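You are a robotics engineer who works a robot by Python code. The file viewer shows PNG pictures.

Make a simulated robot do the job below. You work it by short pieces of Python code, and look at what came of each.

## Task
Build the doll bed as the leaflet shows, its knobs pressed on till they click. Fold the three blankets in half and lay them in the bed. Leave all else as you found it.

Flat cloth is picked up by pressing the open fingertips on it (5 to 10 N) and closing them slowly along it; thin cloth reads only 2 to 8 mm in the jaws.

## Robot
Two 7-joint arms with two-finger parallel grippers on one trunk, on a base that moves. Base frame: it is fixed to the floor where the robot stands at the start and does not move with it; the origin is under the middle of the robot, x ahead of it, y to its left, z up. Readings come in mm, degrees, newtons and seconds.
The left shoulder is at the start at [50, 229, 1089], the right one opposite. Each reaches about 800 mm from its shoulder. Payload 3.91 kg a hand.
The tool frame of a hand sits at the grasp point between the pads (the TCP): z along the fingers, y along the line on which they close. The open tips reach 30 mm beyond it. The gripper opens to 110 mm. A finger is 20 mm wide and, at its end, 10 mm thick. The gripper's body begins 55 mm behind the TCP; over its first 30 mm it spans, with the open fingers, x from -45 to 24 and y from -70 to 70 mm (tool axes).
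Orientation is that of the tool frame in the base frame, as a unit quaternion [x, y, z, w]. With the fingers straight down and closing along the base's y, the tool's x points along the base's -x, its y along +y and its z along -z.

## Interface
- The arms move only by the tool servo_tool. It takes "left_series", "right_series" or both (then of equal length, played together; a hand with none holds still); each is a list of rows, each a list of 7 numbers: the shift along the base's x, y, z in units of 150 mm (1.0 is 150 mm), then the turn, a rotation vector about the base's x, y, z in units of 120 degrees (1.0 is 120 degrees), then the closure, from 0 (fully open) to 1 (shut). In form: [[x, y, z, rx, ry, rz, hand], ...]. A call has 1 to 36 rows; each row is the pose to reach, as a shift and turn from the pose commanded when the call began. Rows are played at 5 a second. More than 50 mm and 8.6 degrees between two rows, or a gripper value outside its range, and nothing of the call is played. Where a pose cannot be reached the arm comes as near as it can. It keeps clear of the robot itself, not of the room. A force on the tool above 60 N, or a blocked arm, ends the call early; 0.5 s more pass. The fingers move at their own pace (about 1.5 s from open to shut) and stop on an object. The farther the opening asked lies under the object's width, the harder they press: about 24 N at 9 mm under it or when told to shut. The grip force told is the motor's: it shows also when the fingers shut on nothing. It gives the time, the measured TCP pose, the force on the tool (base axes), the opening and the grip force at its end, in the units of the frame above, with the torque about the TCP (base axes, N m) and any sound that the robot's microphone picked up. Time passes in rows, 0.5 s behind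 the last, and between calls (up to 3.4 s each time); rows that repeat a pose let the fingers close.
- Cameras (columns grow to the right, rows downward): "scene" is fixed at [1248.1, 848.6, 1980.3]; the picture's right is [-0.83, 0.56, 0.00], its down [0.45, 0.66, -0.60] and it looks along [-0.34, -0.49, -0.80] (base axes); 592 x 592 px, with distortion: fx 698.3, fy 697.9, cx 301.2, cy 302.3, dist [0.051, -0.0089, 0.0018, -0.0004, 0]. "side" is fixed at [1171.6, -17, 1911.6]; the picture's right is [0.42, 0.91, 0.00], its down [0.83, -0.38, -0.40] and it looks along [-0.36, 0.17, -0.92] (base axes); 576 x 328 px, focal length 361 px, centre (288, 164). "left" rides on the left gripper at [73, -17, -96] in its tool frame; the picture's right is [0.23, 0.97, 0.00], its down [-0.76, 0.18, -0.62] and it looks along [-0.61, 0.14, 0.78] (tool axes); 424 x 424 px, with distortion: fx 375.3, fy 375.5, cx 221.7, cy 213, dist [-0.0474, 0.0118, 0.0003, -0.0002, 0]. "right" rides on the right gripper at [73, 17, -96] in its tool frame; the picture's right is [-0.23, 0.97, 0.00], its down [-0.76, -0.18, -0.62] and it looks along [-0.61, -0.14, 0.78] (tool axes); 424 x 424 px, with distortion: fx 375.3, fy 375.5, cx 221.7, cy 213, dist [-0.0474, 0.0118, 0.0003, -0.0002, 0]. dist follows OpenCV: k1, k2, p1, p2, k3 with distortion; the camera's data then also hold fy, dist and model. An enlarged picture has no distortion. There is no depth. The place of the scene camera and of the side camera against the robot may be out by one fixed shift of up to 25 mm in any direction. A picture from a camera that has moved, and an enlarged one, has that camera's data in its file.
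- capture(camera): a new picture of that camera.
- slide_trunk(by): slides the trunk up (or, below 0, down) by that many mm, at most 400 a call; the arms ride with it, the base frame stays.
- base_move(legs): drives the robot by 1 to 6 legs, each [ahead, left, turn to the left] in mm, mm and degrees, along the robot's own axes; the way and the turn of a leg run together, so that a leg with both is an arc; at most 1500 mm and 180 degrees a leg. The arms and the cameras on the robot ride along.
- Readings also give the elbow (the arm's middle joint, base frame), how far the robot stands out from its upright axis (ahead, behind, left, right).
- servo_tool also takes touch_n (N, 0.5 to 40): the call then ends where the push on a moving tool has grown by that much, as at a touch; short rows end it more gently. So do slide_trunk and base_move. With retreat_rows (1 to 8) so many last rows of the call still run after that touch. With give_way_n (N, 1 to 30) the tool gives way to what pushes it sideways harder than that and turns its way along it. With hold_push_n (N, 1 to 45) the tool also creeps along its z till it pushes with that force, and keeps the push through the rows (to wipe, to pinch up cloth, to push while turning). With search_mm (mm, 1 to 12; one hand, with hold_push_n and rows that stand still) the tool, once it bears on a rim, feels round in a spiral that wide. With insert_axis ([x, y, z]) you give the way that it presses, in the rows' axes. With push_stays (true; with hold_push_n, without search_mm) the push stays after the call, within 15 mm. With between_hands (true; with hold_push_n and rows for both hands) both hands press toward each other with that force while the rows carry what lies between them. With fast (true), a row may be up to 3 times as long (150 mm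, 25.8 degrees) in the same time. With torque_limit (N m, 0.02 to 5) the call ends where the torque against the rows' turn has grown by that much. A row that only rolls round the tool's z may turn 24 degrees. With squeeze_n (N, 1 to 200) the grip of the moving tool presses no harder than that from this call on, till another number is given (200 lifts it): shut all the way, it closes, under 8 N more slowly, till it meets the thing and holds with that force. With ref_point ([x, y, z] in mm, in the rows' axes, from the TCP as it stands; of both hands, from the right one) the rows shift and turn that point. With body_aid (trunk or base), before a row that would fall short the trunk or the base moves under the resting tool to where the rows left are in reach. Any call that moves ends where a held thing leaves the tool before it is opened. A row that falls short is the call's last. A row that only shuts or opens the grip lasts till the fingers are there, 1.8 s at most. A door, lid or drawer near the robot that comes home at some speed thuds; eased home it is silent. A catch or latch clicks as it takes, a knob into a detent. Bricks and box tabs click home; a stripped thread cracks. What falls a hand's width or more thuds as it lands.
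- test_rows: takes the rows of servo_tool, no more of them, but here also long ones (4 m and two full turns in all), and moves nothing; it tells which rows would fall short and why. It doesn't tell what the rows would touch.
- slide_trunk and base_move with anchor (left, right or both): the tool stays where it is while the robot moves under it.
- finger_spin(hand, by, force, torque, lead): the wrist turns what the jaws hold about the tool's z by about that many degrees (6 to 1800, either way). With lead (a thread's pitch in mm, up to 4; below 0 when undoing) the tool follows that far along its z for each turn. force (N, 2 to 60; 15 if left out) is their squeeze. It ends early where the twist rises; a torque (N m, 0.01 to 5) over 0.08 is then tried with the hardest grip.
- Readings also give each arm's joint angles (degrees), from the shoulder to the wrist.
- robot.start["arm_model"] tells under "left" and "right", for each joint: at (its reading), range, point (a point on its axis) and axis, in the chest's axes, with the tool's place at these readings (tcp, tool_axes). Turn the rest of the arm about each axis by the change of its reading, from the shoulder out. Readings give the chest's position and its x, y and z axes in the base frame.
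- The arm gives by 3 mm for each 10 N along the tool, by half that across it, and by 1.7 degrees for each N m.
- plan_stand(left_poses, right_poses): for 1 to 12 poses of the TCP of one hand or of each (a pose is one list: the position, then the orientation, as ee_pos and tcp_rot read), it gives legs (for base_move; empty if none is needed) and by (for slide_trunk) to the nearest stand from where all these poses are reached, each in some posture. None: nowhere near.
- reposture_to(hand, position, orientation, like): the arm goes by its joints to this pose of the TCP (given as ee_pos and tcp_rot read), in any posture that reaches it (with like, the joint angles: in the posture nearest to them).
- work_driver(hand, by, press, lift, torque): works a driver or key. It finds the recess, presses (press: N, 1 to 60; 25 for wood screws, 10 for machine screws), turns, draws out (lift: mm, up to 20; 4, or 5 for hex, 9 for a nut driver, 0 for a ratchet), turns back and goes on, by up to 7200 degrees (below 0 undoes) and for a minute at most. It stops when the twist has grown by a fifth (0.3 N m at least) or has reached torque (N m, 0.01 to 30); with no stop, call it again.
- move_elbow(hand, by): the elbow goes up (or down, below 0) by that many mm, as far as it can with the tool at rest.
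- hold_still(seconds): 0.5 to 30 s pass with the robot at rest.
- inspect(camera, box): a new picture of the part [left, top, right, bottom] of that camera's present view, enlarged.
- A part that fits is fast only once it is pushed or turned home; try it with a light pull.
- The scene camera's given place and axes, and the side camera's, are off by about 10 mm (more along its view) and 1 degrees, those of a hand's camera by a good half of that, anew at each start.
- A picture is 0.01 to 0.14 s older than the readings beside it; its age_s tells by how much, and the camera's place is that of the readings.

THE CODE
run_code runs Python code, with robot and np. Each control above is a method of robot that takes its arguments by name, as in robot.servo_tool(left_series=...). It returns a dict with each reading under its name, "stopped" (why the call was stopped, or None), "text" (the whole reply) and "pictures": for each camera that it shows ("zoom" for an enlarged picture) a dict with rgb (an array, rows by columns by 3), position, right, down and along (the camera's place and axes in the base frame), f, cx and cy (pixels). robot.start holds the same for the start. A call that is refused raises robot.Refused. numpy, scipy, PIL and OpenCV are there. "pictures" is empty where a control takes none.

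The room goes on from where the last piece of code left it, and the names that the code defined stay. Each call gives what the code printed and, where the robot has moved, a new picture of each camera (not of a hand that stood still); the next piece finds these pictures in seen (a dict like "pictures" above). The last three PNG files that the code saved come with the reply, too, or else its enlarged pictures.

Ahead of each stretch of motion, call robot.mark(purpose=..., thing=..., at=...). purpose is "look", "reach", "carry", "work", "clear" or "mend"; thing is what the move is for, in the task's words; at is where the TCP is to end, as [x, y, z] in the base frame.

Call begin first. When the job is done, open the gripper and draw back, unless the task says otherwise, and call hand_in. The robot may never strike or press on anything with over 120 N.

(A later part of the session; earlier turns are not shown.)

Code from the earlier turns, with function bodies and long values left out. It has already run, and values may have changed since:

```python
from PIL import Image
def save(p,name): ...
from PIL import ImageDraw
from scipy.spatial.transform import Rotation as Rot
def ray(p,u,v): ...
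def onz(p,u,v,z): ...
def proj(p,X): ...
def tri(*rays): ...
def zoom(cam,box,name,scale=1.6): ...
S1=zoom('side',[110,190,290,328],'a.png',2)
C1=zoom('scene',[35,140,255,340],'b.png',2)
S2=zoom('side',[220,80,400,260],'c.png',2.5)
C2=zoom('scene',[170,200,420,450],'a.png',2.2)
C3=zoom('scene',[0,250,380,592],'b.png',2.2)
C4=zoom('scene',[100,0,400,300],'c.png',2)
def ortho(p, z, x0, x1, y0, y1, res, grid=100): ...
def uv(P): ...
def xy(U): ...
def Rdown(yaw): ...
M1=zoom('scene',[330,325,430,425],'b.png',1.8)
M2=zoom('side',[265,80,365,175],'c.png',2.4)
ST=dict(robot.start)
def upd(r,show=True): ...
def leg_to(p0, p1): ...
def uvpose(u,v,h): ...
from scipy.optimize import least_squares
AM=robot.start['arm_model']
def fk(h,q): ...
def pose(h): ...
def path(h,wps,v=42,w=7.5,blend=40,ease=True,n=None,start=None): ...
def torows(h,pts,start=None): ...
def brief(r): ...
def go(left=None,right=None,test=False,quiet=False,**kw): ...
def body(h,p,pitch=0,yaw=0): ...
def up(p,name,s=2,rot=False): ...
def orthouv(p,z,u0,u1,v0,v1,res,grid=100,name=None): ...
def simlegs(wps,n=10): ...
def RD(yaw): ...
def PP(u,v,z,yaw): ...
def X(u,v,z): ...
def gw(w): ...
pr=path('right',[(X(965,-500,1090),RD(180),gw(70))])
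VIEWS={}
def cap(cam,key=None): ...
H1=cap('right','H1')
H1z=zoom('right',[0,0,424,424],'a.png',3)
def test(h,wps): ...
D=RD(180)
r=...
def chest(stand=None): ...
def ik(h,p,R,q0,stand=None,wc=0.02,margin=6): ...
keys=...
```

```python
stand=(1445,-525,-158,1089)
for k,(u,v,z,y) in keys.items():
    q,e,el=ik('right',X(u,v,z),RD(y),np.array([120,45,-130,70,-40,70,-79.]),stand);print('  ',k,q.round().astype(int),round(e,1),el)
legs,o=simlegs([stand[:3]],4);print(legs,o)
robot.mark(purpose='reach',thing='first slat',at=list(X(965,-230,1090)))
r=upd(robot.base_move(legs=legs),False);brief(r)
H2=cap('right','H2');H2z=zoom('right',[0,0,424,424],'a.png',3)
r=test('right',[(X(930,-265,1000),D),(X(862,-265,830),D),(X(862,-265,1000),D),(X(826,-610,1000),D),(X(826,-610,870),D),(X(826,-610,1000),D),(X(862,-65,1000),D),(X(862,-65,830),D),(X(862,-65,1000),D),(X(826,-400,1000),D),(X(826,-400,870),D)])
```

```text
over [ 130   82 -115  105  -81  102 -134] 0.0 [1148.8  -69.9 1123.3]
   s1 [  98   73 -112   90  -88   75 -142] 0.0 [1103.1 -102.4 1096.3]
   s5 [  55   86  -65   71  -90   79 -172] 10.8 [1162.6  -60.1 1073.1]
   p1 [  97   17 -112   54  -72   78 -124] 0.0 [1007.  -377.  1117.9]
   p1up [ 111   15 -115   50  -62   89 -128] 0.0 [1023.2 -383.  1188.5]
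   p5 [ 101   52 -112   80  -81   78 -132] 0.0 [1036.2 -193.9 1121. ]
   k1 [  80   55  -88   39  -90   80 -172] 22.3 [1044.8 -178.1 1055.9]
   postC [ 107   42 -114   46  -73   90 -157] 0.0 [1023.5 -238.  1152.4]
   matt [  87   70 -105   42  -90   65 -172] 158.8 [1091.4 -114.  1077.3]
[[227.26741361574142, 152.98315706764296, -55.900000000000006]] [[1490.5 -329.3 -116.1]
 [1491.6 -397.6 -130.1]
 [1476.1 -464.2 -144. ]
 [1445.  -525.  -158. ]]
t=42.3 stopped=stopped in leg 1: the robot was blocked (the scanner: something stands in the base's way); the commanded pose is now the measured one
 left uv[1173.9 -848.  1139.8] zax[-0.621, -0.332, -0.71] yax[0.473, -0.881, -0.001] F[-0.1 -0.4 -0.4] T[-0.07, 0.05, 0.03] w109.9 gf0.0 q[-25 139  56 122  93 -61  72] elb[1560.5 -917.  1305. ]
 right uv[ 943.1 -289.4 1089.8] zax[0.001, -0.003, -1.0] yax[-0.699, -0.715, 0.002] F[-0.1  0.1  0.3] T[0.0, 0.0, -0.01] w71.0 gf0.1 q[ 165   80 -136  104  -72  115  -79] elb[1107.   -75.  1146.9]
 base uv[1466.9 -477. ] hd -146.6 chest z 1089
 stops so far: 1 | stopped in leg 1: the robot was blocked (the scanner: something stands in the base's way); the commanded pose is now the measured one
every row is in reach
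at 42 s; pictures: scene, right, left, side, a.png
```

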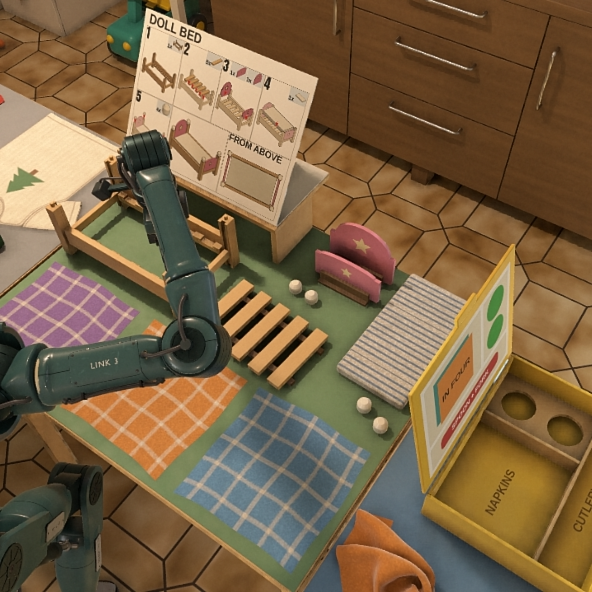

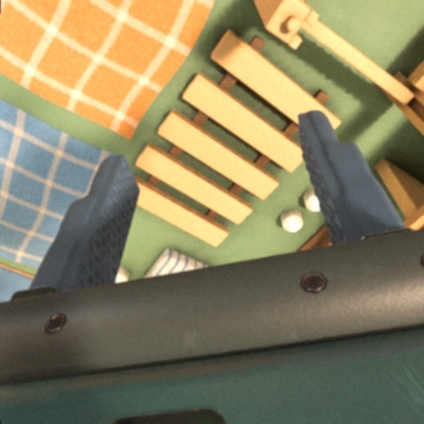

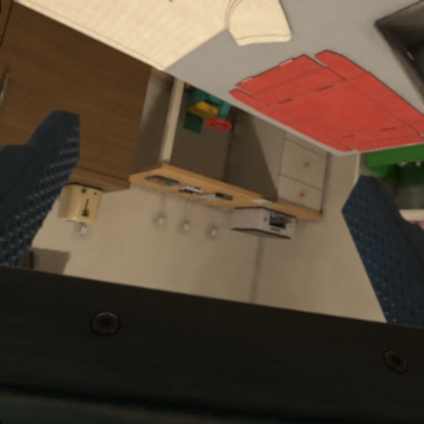

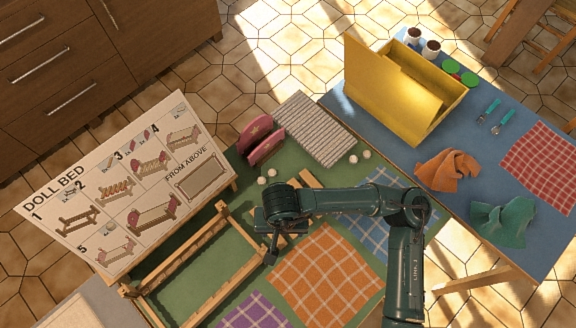

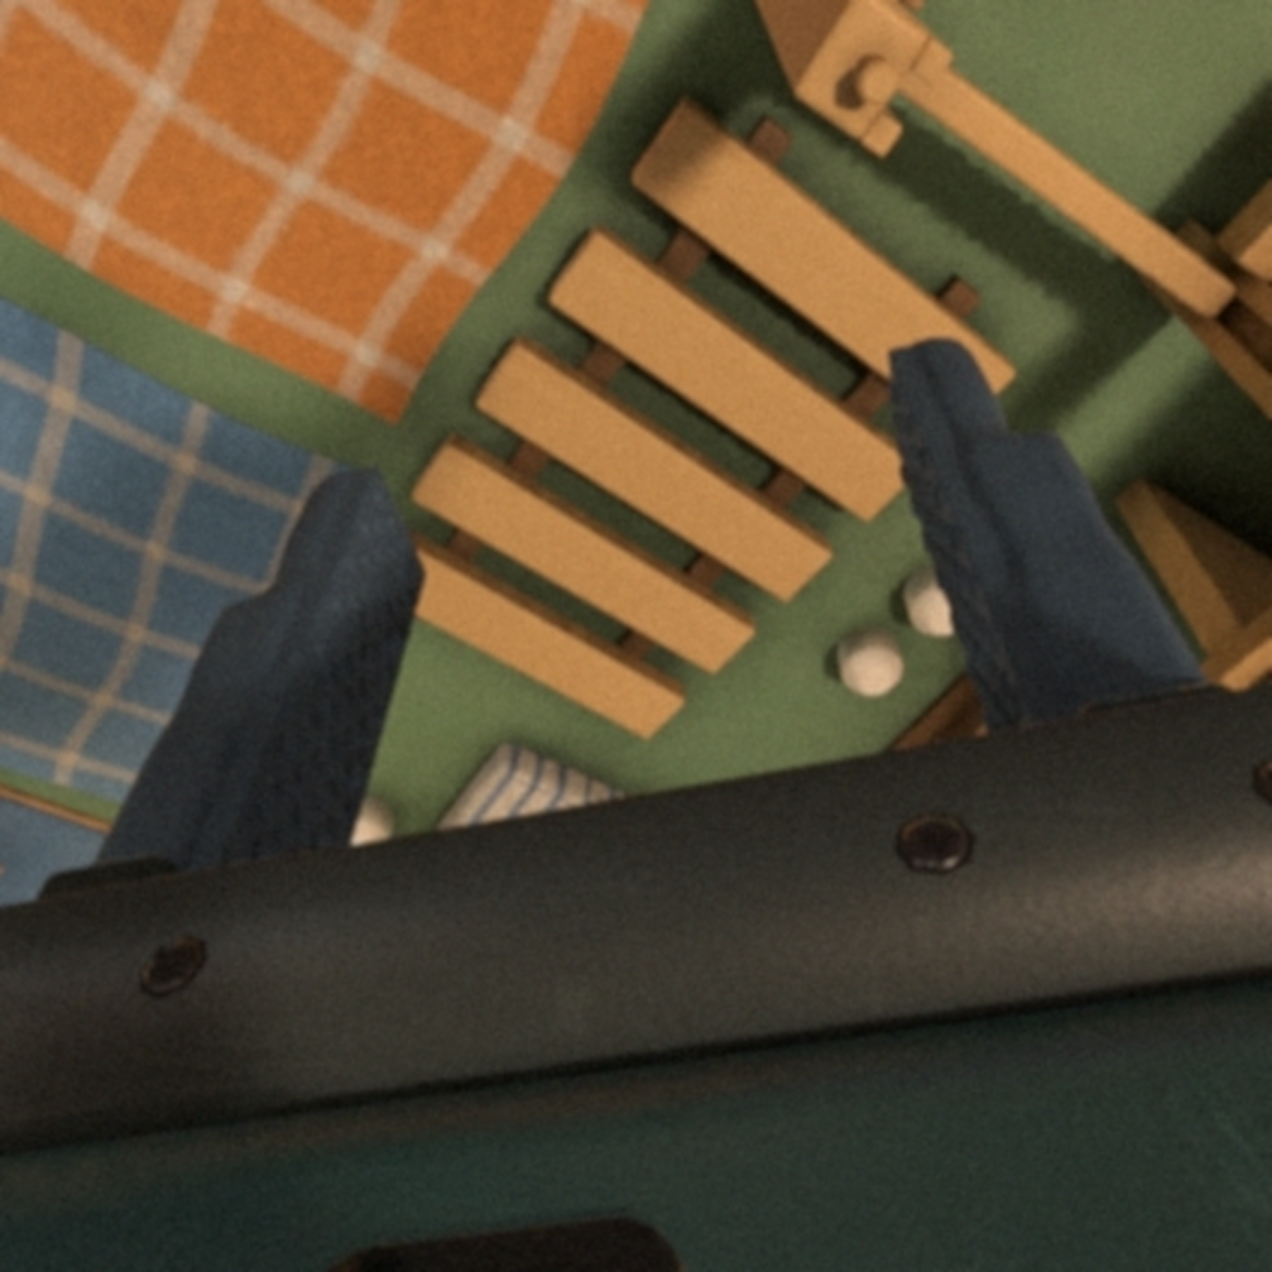

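```python
H1z['tcp']=H1['tcp'];H2z['tcp']=H2['tcp']
for p in (C1,C2,C3,C4,M1): p['cam']='scene'
for p in (S1,S2,M2): p['cam']='side'
for p in (H1z,H2z): p['cam']='right'
OBS={}
def ob(view,**kw):
    for k,v in kw.items(): OBS.setdefault(k,[]).append((view,v))
ob(C2,s1a=(384,413),s1b=(436,449),s1c=(173,691),s1d=(119,652),s2a=(475,474),s2b=(528,511),s2c=(265,758),s2d=(211,718),s3a=(569,537),s3b=(624,575),s3c=(361,829),s3d=(306,787),
 s4a=(666,601),s4b=(722,640),s4c=(461,901),s4d=(403,858),s5a=(765,669),s5b=(823,708),s5c=(565,977),s5d=(504,932),t_oc=(403,942),t_bc=(463,976),k1=(653,431),k2=(735,485),k3=(1012,1046),k4=(1097,1148),starF=(918,380),starH=(997,240),pC=(290,86))
ob(S2,s1a=(443,600),s1b=(474,574),s5a=(668,426),s5b=(699,402),s5c=(843,557),s5d=(811,585),s3a=(557,511),s3b=(588,486),s3c=(733,649),s3d=(700,677),t_oc=(792,645),t_bc=(817,617),k1=(499,455),k2=(547,420),k3=(918,359),k4=(979,336),starF=(525,300),starH=(467,230),
  t_b1=(1041,382),t_b2=(1325,617),t_bm=(1065,597))
ob(H2z,s1d=(686,103),s1c=(631,180),s1a=(1016,374),s2d=(594,232),s2c=(548,300),s2b=(869,520),s3d=(516,344),s3c=(474,405),s3a=(833,553),s3b=(787,602),s4d=(449,441),s4c=(412,496),s4a=(756,631),s4b=(715,673),s5a=(686,702),s5b=(647,740),t_oc=(400,422),pD=(878,80),
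  t_o15=(366,354),t_o14=(434,254),t_o13=(511,132),t_o24=(298,181),t_o25=(235,291),t_o34=(160,94),t_o35=(96,218),t_o23=(366,55),t_b21=(186,463),t_b31=(65,401),t_b22=(156,551))
ob(C3,t_o15=(803,538),t_o14=(731,486),t_o13=(670,437),t_o12=(605,399),t_o11=(540,364),t_o24=(679,551),t_o25=(741,606),t_o34=(617,612),t_o35=(682,671),t_o23=(617,500),t_b21=(861,671),t_b31=(801,737),t_b22=(937,717),t_b1=(1269,777),t_b2=(996,1186),t_bm=(962,831),
  t_p15=(426,301),t_p14=(371,258),t_p13=(318,217),t_oa=(526,315),t_pa=(474,289),t_p0=(186,117),t_p3=(163,593),t_o3=(205,613),t_o4=(529,868),t_b4=(592,908))
ob(C1,pA=(407,141),pB=(93,393),pC=(1026,461),pD=(722,755),t_pa=(560,985),t_oa=(641,1020),t_p15=(484,997),t_p14=(397,930),t_p13=(311,866),t_o11=(664,1097),t_o12=(769,1152))
ob(S1,pA=(206,477),pC=(676,68),pD=(876,280),t_pa=(843,470),t_oa=(887,417),t_p15=(846,521),t_p14=(775,580),t_o11=(944,408),t_o12=(999,345))
ob(H1z,pD=(113,540),t_pa=(419,155),t_oa=(317,191),t_p15=(451,70),t_p14=(601,38),t_p13=(757,9),t_o11=(208,156),t_o12=(80,192))
CAL={'scene':np.zeros(6),'side':np.zeros(6),'right':np.zeros(6),'left':np.zeros(6)}
def corr(p,cal=None):
    c=(cal or CAL)[p['cam']];q=dict(p)
    M=np.stack([p['right'],p['down'],p['along']],1)
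    M2_=M@Rot.from_rotvec(np.radians(c[3:])).as_matrix()
    q['position']=np.array(p['position'])+M@c[:3]+p.get('off',0)
    q['right'],q['down'],q['along']=M2_.T
    return q
def pj(q,P):
    d=np.atleast_2d(P)-q['position'];z=d@q['along']
    if q.get('dist') is not None: return proj(q,P)
    return np.stack([q['f']*(d@q['right'])/z+q['cx'],q['f']*(d@q['down'])/z+q['cy']],1)
FING=[(H1z,(378,469),(10,-35.5,30)),(H1z,(425,572),(-10,-35.5,30)),(H1z,(891,352),(10,35.5,30))]
for v,px,t in FING:
    p,R=v['tcp'];print(px,pj(corr(v),p+R.apply(t)))
```

```text
(378, 469) [[383.5 467.7]]
(425, 572) [[437.3 587.7]]
(891, 352) [[927.2 351.5]]
at 42 s; pictures: none, as the robot has not moved
```

```python
FING=[(H1z,(378,469),(10,-33.5,30)),(H1z,(425,572),(-9,-33.5,30)),(H1z,(891,352),(10,33.5,30))]
PTS={}
def ba(extra=None,verbose=True,sig_off=1.5):
    names=list(OBS);cams=['scene','side','right','left']
    hv=[]
    for n in names:
        for v,_ in OBS[n]:
            if v['cam'] in('left','right') and not any(v['tcp'] is w for w in hv): hv.append(v['tcp'])
    def hi(v): return [i for i,w in enumerate(hv) if w is v['tcp']][0]
    P0_=[]
    for n in names:
        if n in PTS: P0_.append(PTS[n])
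        elif len(OBS[n])>1: P0_.append(tri(*[ray(corr(v),*px) for v,px in OBS[n]])[0])
        else: P0_.append(onz(corr(OBS[n][0][0]),*OBS[n][0][1],800))
    x0=np.r_[np.concatenate([CAL[c] for c in cams]),np.zeros(6*len(hv)),780,np.ravel(P0_)]
    groups={}
    for i,n in enumerate(names):
        for v,px in OBS[n]: groups.setdefault(id(v),(v,[],[]));groups[id(v)][1].append(i);groups[id(v)][2].append(px)
    def unpack(x):
        cal={c:x[6*i:6*i+6] for i,c in enumerate(cams)};o=x[24:24+6*len(hv)].reshape(-1,6);zt=x[24+6*len(hv)];P=x[25+6*len(hv):].reshape(-1,3);return cal,o,zt,P
    def vq(v,cal,o):
        q=corr(v,cal)
        if v['cam'] in('left','right'):
            e=o[hi(v)];Re=Rot.from_rotvec(np.radians(e[3:]));t=v['tcp'][0]
            q['position']=t+Re.apply(q['position']-t)+e[:3]
            for k in('right','down','along'): q[k]=Re.apply(q[k])
        return q
    def f(x,rep=False):
        cal,o,zt,P=unpack(x);res=[]
        for v,idx,px in groups.values():
            e=pj(vq(v,cal,o),P[idx])-np.array(px)
            if rep:
                m=np.linalg.norm(e,axis=1);print(v['cam'],len(idx),'rms px %.1f'%np.sqrt((m**2).mean()),[(names[idx[j]],round(m[j],1)) for j in np.argsort(-m)[:3]])
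            res.append(e.ravel()/v.get('sig',1.5))
        for v,px,t in FING:
            p,R=v['tcp'];res.append((pj(corr(v,cal),p+R.apply(t))[0]-px)/4)
        for c in cams:
            s=(np.array([15,15,20,1,1,1.]) if c in('scene','side') else np.array([3,3,3,.5,.5,.5]));res.append(cal[c]/s)
        res.append((o/np.array([sig_off]*3+[.2]*3)).ravel())
        res.append(np.array([(P[i,2]-zt)/.7 for i,n in enumerate(names) if n.startswith('t_')]))
        D_=dict(zip(names,P))
        for pre in (('s1','s2','s3','s4','s5'),):
            zs=np.array([P[i,2] for i,n in enumerate(names) if n[:2] in pre]);res.append((zs-zs.mean())/.3)
        if extra: res.append(np.array(extra(D_,zt)))
        return np.concatenate(res)
    s=least_squares(f,x0,loss='soft_l1',f_scale=2,x_scale='jac',max_nfev=40)
    cal,o,zt,P=unpack(s.x)
    for c in cams: CAL[c]=cal[c].copy()
    PTS.update(dict(zip(names,P)))
    if verbose:
        f(s.x,True)
        with np.printoptions(precision=2): print(CAL);print(o);print('table',zt)
    return zt,hv,o
zt,hv,o=ba(lambda D,zt:[(D['pA'][2]-D['pB'][2])/.3,(D['pC'][2]-D['pD'][2])/.3])
for n in PTS:
    if not n.startswith('t_') or len(n)==4: print(n,uv(PTS[n]))
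```

```text
scene 29 rms px 0.9 [('s4d', np.float64(1.5)), ('s1b', np.float64(1.4)), ('k4', np.float64(1.3))]
side 21 rms px 1.8 [('k4', np.float64(4.3)), ('t_oc', np.float64(3.3)), ('k3', np.float64(2.7))]
right 29 rms px 1.1 [('t_o15', np.float64(2.7)), ('t_oc', np.float64(2.6)), ('s4d', np.float64(1.8))]
scene 11 rms px 1.8 [('t_pa', np.float64(4.3)), ('pC', np.float64(2.2)), ('t_o11', np.float64(2.1))]
side 9 rms px 1.7 [('t_o12', np.float64(2.5)), ('t_p14', np.float64(2.1)), ('t_p15', np.float64(2.0))]
scene 26 rms px 1.9 [('t_o15', np.float64(7.8)), ('t_p13', np.float64(2.1)), ('t_o23', np.float64(2.1))]
right 8 rms px 2.0 [('t_o12', np.float64(3.5)), ('t_o11', np.float64(3.1)), ('t_p15', np.float64(2.0))]
{'scene': array([  5.47,   4.89, -10.72,   0.19,  -0.17,   0.96]), 'side': array([-6.96,  6.66,  8.37,  0.68,  0.17, -0.21]), 'right': array([ 3.09,  0.39,  0.37,  0.09, -0.23,  0.47]), 'left': array([-0.,  0.,  0., -0., -0.,  0.])}
[[-1.07 -1.11 -0.19  0.02  0.04 -0.15]
 [ 1.08  0.86  0.06  0.02 -0.09 -0.02]]
table 783.2240063563654
s1a [ 772.4 -275.3  803.4]
s1b [ 774.7 -246.6  803.3]
s1c [ 930.1 -258.5  803.3]
s1d [ 927.4 -288.2  803.3]
s2a [ 776.6 -224.9  803.4]
s2b [ 779.2 -195.7  803.4]
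s2c [ 934.3 -208.   803.4]
s2d [ 932.  -237.4  803.4]
s3a [ 781.  -174.3  803.3]
s3b [ 783.3 -144.6  803.4]
s3c [ 938.6 -157.2  803.5]
s3d [ 935.9 -187.   803.4]
s4a [ 784.9 -123.4  803.3]
s4b [787.5 -94.1 803.4]
s4c [ 942.5 -107.1  803.3]
s4d [ 940.1 -137.   803.3]
s5a [789.4 -72.1 803.4]
s5b [792.1 -42.6 803.5]
s5c [946.3 -55.2 803.4]
s5d [943.8 -85.6 803.4]
t_oc [ 959.8 -122.7  782.8]
t_bc [959.4 -94.4 783.5]
k1 [ 720.8 -175.1  808.6]
k2 [ 724.6 -131.6  808.2]
k3 [879.7  97.5 807.7]
k4 [898.  144.5 808.6]
starF [657.1 -87.3 838.8]
starH [599.  -88.1 869.4]
pC [ 738.8 -335.6  934.4]
t_b1 [953.5 158.9 783.4]
t_b2 [1209.5  161.6  783.2]
t_bm [1071.9   41.6  783.4]
pD [ 912.9 -335.8  934.4]
t_oa [ 952.7 -375.3  783.5]
t_pa [ 956.1 -414.9  783. ]
t_p0 [ 959.4 -667.4  783.2]
t_p3 [1213.5 -415.4  783.2]
t_o3 [1208.8 -386.2  783.2]
t_o4 [1217.6 -133.8  783.2]
t_b4 [1215.3  -92.   783.2]
pA [ 739.2 -661.6  933.4]
pB [ 913.8 -660.7  933.4]
at 42 s; pictures: none, as the robot has not moved
```

```python
def crop(p,box,s,name,marks=(),lines=(),step=None):
    l,t,r_,b=box
    im=Image.fromarray(p['rgb']).crop(box).resize((int((r_-l)*s),int((b-t)*s)),Image.BICUBIC);d=ImageDraw.Draw(im,'RGBA')
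    T=lambda a:((a[0]-l+.5)*s-.5,(a[1]-t+.5)*s-.5)
    if step:
        for gx in range(int(np.ceil(l/step)*step),r_,step): x=T((gx,0))[0];d.line([(x,0),(x,8)],fill=(255,255,0));d.text((x+2,8),str(gx),fill=(255,255,0))
        for gy in range(int(np.ceil(t/step)*step),b,step): y=T((0,gy))[1];d.line([(0,y),(8,y)],fill=(255,255,0));d.text((10,y-5),str(gy),fill=(255,255,0))
    for m in marks:
        x,y=T(m);d.ellipse([x-3,y-3,x+3,y+3],outline=(255,0,0))
    for ln in lines: d.line([T(a) for a in ln],fill=(0,255,255,200),width=1)
    im.save(name)
crop(C1,(420,250,1060,720),2,'a.png',step=50)
crop(H1z,(380,540,1020,840),2,'b.png',step=50)
crop(H1z,(200,150,1250,480),1.3,'c.png',step=50)
```

```text
at 42 s; pictures: a.png, b.png, c.png
```

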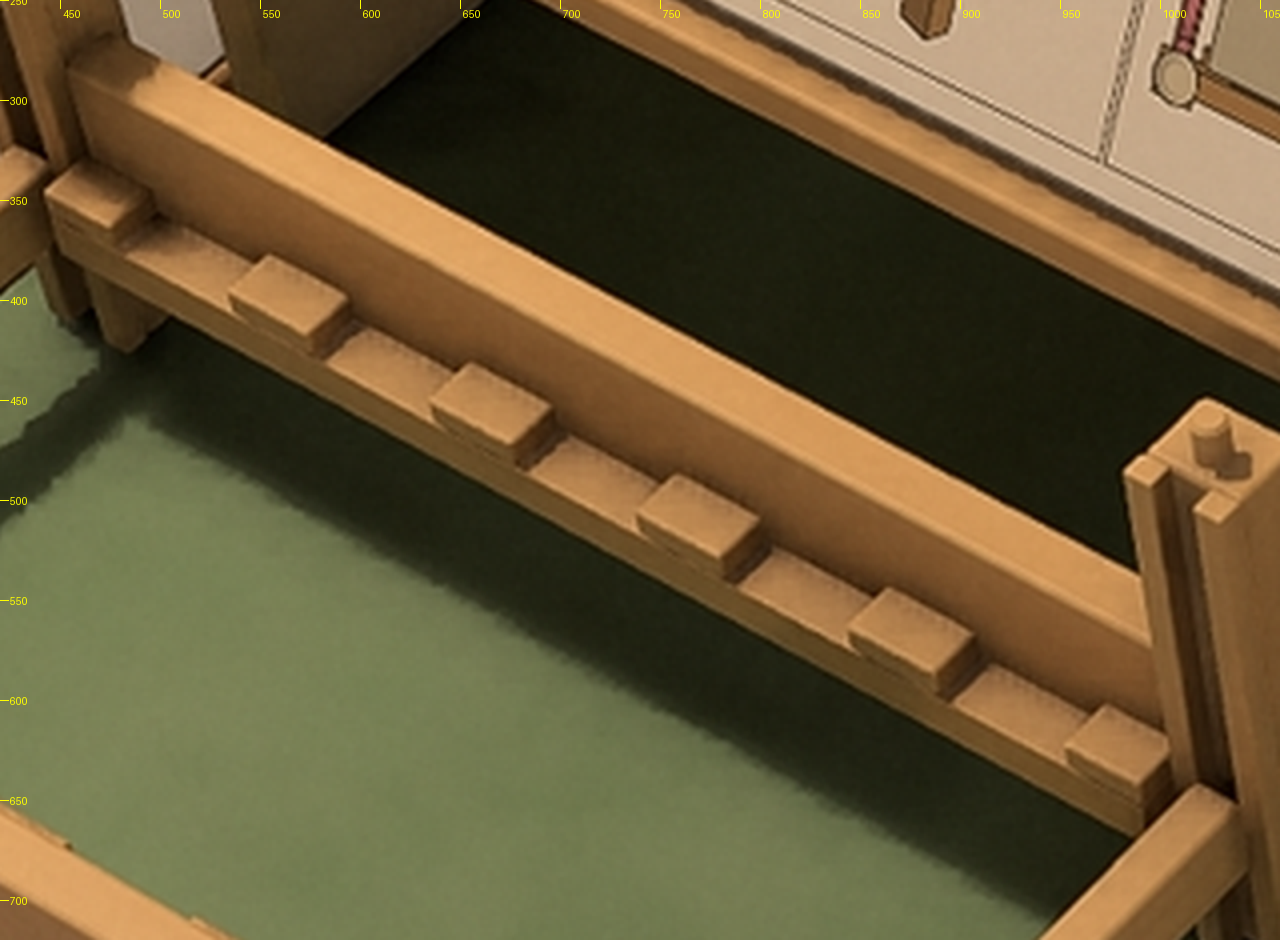

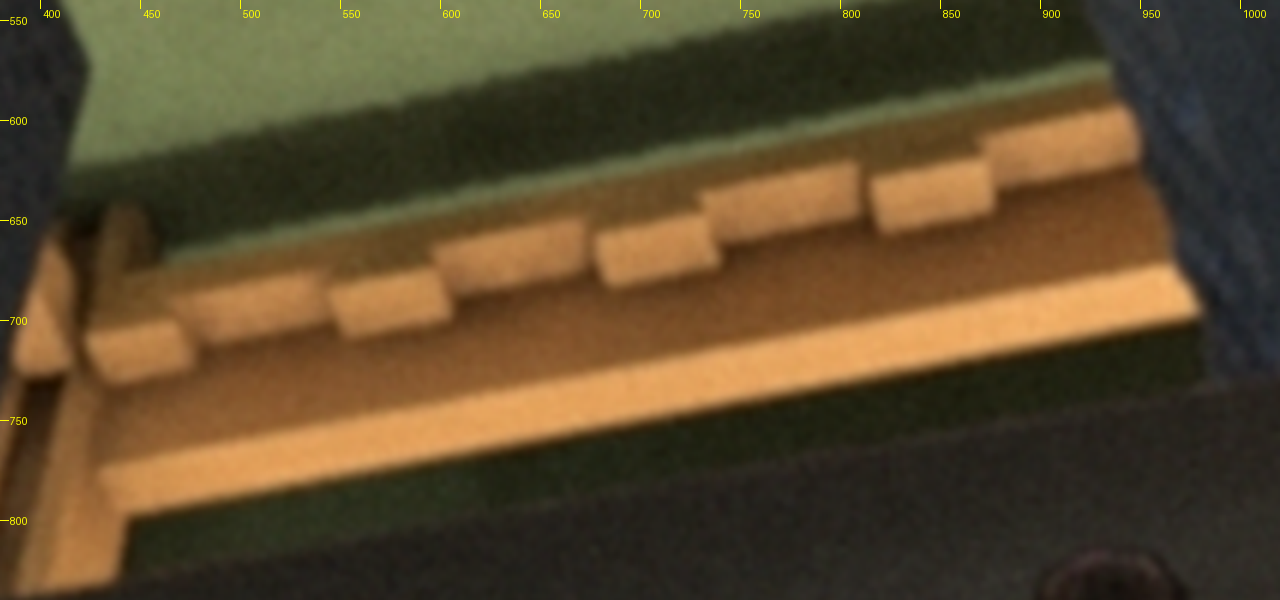

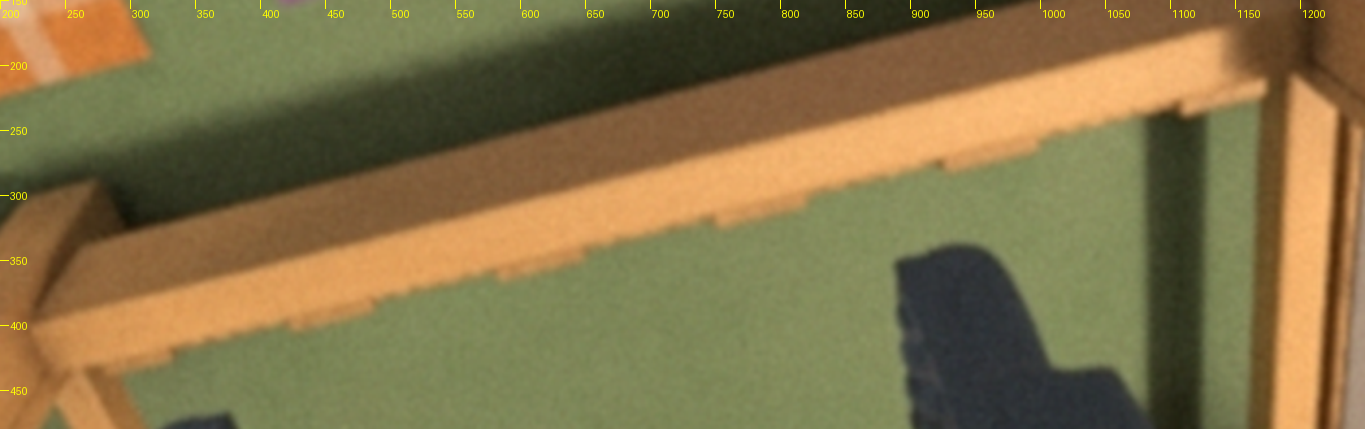

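```python
def uc(pt,box,s): return ((pt[0]+.5)/s-.5+box[0],(pt[1]+.5)/s-.5+box[1])
A_=lambda *p:uc(p,(420,250),2);B_=lambda *p:uc(p,(380,540),2)
ob(C1,T2fm=A_(431,401),T2fp=A_(510,445),T2bm=A_(471,363),T2bp=A_(551,405),T3fm=A_(637,514),T3fp=A_(720,559),T3bm=A_(677,474),T3bp=A_(759,517),
 T4fm=A_(849,628),T4fp=A_(934,675),T4bm=A_(889,588),T4bp=A_(974,634),T5fm=A_(1066,746),T5fp=A_(1137,786),T5bm=A_(1108,705))
ob(H1z,T5fp=B_(87,333),T5fm=B_(177,319),T5bm=B_(197,370),T4fp=B_(328,288),T4fm=B_(437,269),T4bp=B_(345,339),T4bm=B_(453,319),T3fp=B_(594,234),T3fm=B_(704,214),T3bp=B_(606,288),T3bm=B_(720,267),T2fp=B_(871,178),T2fm=B_(984,157),T2bp=B_(879,234),T2bm=B_(996,212))
EX=lambda D,zt:[(D['pA'][2]-D['pB'][2])/.3,(D['pC'][2]-D['pD'][2])/.3]
zt,hv,o=ba(EX)
for n in PTS:
    if n[0] in 'Tp': print(n,uv(PTS[n]))
zT=np.mean([PTS[n][2] for n in PTS if n[0]=='T'])
q=corr(C1)
for n,a in dict(T1fm=(229,293),T1fp=(304,336),T0fm=(45,191),T0fp=(108,228)).items(): print(n,uv(onz(q,*A_(*a),zT)))
def onu(q,px,u0):
    o_,d=ray(q,*px);o_=uv(o_);d=uv(d);return o_+d*(u0-o_[0])/d[0]
def onv(q,px,v0):
    o_,d=ray(q,*px);o_=uv(o_);d=uv(d);return o_+d*(v0-o_[1])/d[1]
uf=np.mean([uv(PTS[n])[0] for n in PTS if n[0]=='T' and n[2]=='f']);ub=np.mean([uv(PTS[n])[0] for n in PTS if n[0]=='T' and n[2]=='b']);print(uf,ub,zT)
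print('pocket floor',onu(q,A_(739,585),uf),onu(q,A_(951,700),uf),'ledge bottom',onu(q,A_(1140,838),uf))
print('rail top',onu(q,A_(72,68),ub),onu(q,A_(1150,645),ub),onu(corr(H1z),B_(100,469),ub),onu(corr(H1z),B_(1172,263),ub))
print('bars',onv(q,(425,324),-661.6-5),onv(q,(1017,643),-335.6-5),onv(q,(1039,654),-335.6+5))
print('post top',[onu(q,A_(*a),738.8+17) for a in[(1125,470),(1146,484),(1198,511),(1218,525)]])
Cn=lambda *p:uc(p,(200,150),1.3)
print('near teeth',[uv(onz(corr(H1z),*Cn(*a),zT)) for a in [(172,359),(291,331),(376,310),(501,280),(585,259),(717,229),(807,205),(944,173),(1040,148),(1183,116)]])
```

```text
scene 29 rms px 0.9 [('s4d', np.float64(1.5)), ('s1b', np.float64(1.3)), ('k4', np.float64(1.3))]
side 21 rms px 1.8 [('k4', np.float64(3.9)), ('t_oc', np.float64(3.1)), ('k3', np.float64(2.4))]
right 29 rms px 1.1 [('t_oc', np.float64(2.7)), ('t_o15', np.float64(2.7)), ('s4d', np.float64(1.8))]
scene 26 rms px 1.3 [('t_pa', np.float64(4.2)), ('pC', np.float64(2.2)), ('t_o11', np.float64(2.0))]
side 9 rms px 1.6 [('t_p15', np.float64(2.4)), ('t_o12', np.float64(2.4)), ('pC', np.float64(1.8))]
scene 26 rms px 1.9 [('t_o15', np.float64(7.9)), ('t_o23', np.float64(2.1)), ('t_p13', np.float64(2.0))]
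right 23 rms px 1.3 [('t_o12', np.float64(3.7)), ('t_o11', np.float64(2.9)), ('t_pa', np.float64(2.1))]
{'scene': array([10.  ,  8.17, -1.91,  0.39, -0.45,  0.82]), 'side': array([-7.72,  6.34, 12.58,  0.61,  0.14, -0.43]), 'right': array([ 3.04,  0.44,  0.12,  0.09, -0.18,  0.33]), 'left': array([ 0., -0., -0., -0., -0.,  0.])}
[[-1.31 -1.21 -0.35  0.01  0.01 -0.08]
 [ 1.37  1.17  0.48  0.01 -0.06 -0.04]]
table 785.7491749965997
pC [ 740.4 -336.7  935.8]
pD [ 913.4 -336.1  935.7]
pA [ 742.5 -660.4  936.5]
pB [ 916.2 -658.4  936.5]
T2fm [ 762.7 -539.   843.4]
T2fp [ 763.2 -516.5  843.8]
T2bm [ 749.5 -539.5  844. ]
T2bp [ 750.6 -515.9  845.8]
T3fm [ 762.3 -482.4  843.3]
T3fp [ 762.5 -459.8  843.5]
T3bm [ 749.  -482.8  844.1]
T3bp [ 750.2 -459.3  845.9]
T4fm [ 761.2 -426.2  842.9]
T4fp [ 761.9 -403.2  843.5]
T4bm [ 748.6 -426.1  844. ]
T4bp [ 749.3 -402.9  844.9]
T5fm [ 760.8 -369.7  842.5]
T5fp [ 762.  -350.5  843.5]
T5bm [ 747.7 -369.4  843.5]
T1fm [ 763.3 -595.4  843.9]
T1fp [ 763.7 -573.6  843.9]
T0fm [ 763.2 -648.9  843.9]
T0fp [ 763.7 -630.   843.9]
762.0686398778479 749.2713414541535 843.9069803789239
pocket floor [ 762.1 -455.8  838.2] [ 762.1 -399.2  838.9] ledge bottom [ 762.1 -351.6  827.7]
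rail top [ 749.3 -646.6  869.8] [ 749.3 -353.3  872.3] [ 749.3 -354.8  873.1] [ 749.3 -569.5  870.6]
bars [ 756.4 -666.6  841.2] [ 755.6 -340.6  844.3] [ 754.3 -330.6  843. ]
post top [array([ 755.8, -345.8,  931.9]), array([ 755.8, -340.8,  931.1]), array([ 755.8, -328.1,  931.3]), array([ 755.8, -323.4,  930.3])]
near teeth [array([ 890.1, -368.7,  843.9]), array([ 890.2, -402.3,  843.9]), array([ 890.5, -425.8,  843.9]), array([ 890.7, -459.6,  843.9]), array([ 891. , -481.9,  843.9]), array([ 890.8, -516. ,  843.9]), array([ 891.6, -538.8,  843.9]), array([ 891.5, -572.6,  843.9]), array([ 892.2, -595.9,  843.9]), array([ 891.8, -629.6,  843.9])]
at 42 s; pictures: none, as the robot has not moved
```

```python
Za=zoom('scene',[75,125,185,235],None,1.6);Za['cam']='scene'
Zb=zoom('side',[230,180,330,280],None,2);Zb['cam']='side'
def boxlines(p,R,lo,hi):
    c=[np.array([x,y,z]) for x in(lo[0],hi[0]) for y in(lo[1],hi[1]) for z in(lo[2],hi[2])]
    return [(p+R.apply(c[i]),p+R.apply(c[j])) for i in range(8) for j in range(i+1,8) if bin(i^j).count('1')==1]
def overlay(v,segs,name,s=1,box=None,pts=()):
    q=corr(v);h,w=v['rgb'].shape[:2]
    crop(v,box or (0,0,w,h),s,name,marks=[pj(q,P)[0] for P in pts],lines=[pj(q,np.array(sg)) for sg in segs])
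p,R=pose('right')
segs=boxlines(p,R,(55,-3,-125),(100,39,-85))+boxlines(p,R,(-45,-70,-85),(24,70,-55))+boxlines(p,R,(-10,35,-10),(10,45,30))
overlay(Za,segs,'a.png');overlay(Zb,segs,'b.png')
for i in range(1,6):
    c=[uv(PTS['s%d%s'%(i,k)]) for k in'abcd'];m=np.mean(c,0);d=(c[2]+c[3]-c[0]-c[1])/2
    print(i,m,np.degrees(np.arctan2(d[1],d[0])).round(2),np.linalg.norm(d).round(1))
```

```text
1 [ 852.  -268.2  805.7] -4.29 154.7
2 [ 856.1 -217.8  805.8] -4.29 154.7
3 [ 860.1 -167.4  805.8] -4.39 154.6
4 [ 864.  -117.3  805.7] -4.62 154.6
5 [868.  -66.1 805.8] -4.54 153.9
at 42 s; pictures: a.png, b.png
```

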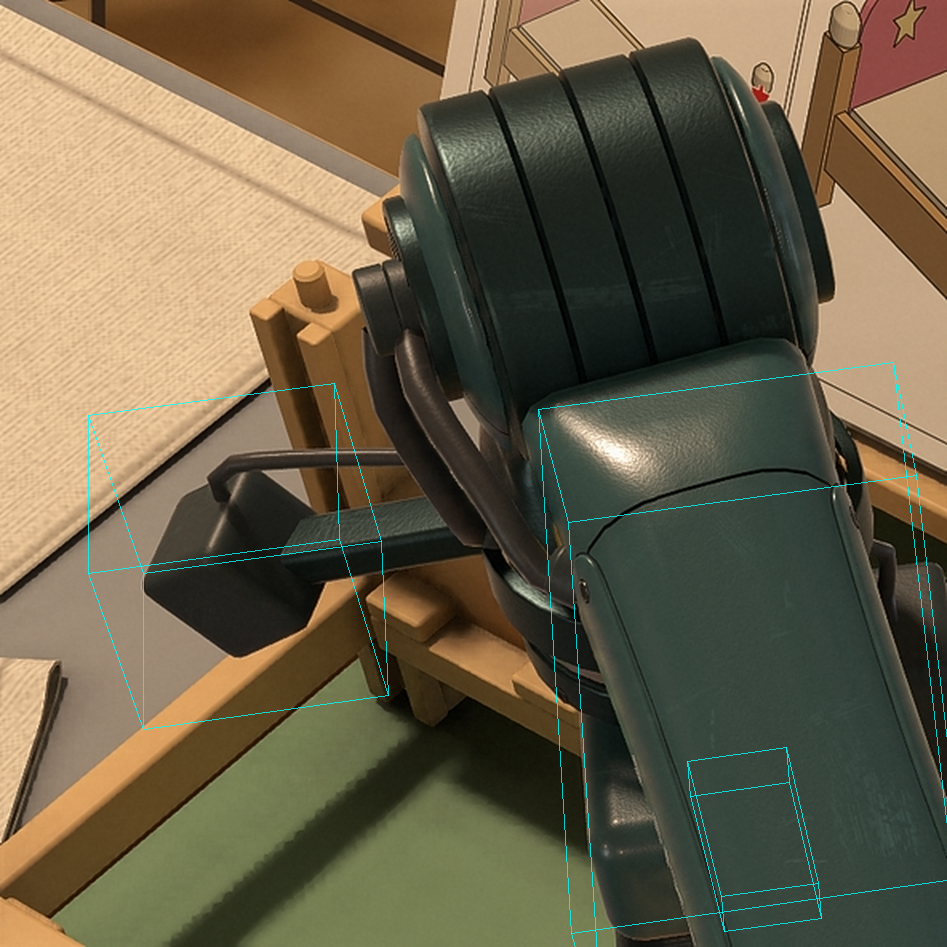

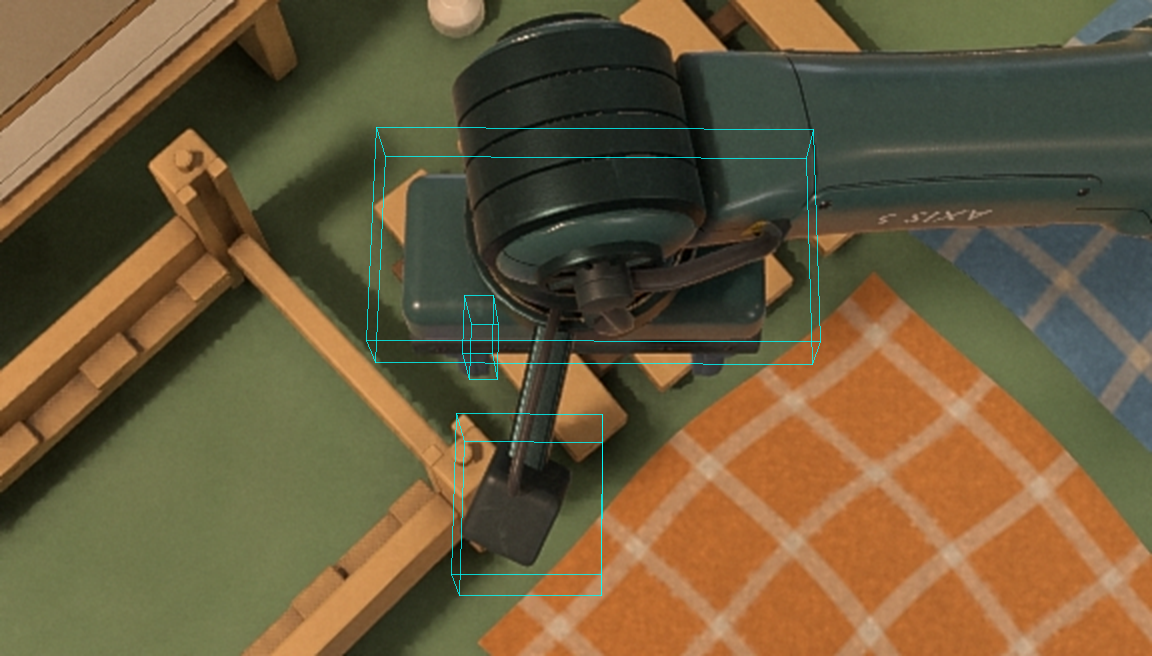

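```python
YS=180-4.4
pr=path('right',[(X(856,-266,965),RD(YS),gw(48)),(X(852,-268,872),None,gw(46))],blend=50)
robot.mark(purpose='reach',thing='first slat',at=list(X(852,-268,825)))
r=go(right=pr)
def hz(h,name=None,box=(0,0,424,424),s=3):
    z=zoom(h,list(box),name,s);z['cam']=h;z['tcp']=pose(h);return z
def sz(cam,box,name=None,s=1.6):
    z=zoom(cam,list(box),name,s);z['cam']=cam;return z
H3=hz('right')
def slatsegs():
    sg=[]
    for i in range(1,6):
        c=[PTS['s%d%s'%(i,k)] for k in'abcd'];sg+=[(c[j],c[(j+1)%4]) for j in range(4)]
    return sg
def clipsegs(v,segs,n=12):
    q=corr(v);out=[]
    for a,b in segs:
        P=np.linspace(a,b,n);ok=(P-q['position'])@q['along']>20
        out+=[(P[i],P[i+1]) for i in range(n-1) if ok[i] and ok[i+1]]
    return out
overlay(H3,clipsegs(H3,slatsegs()),'a.png')
```

```text
t=44.8 stopped=None
 left uv[1173.9 -848.  1139.8] zax[-0.621, -0.332, -0.71] yax[0.473, -0.881, -0.001] F[-0.1 -0.2 -0.4] T[-0.09, 0.05, 0.04] w109.9 gf0.0 q[-25 139  56 122  94 -61  72] elb[1560.6 -917.  1304. ]
 right uv[ 851.9 -267.8  871.6] zax[0.004, 0.001, -1.0] yax[-0.078, -0.997, -0.001] F[ 0.1 -0.   0.1] T[0.0, 0.01, 0.0] w47.0 gf0.1 q[ 119   83 -126   92  -87   82 -134] elb[1087.1  -86.1 1102.9]
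 base uv[1466.9 -477. ] hd -146.6 chest z 1088
 right joints allow a turn about the tool's z of: [300.0, -30.0] | stops so far: 1
at 45 s; pictures: scene, right, side, a.png
```

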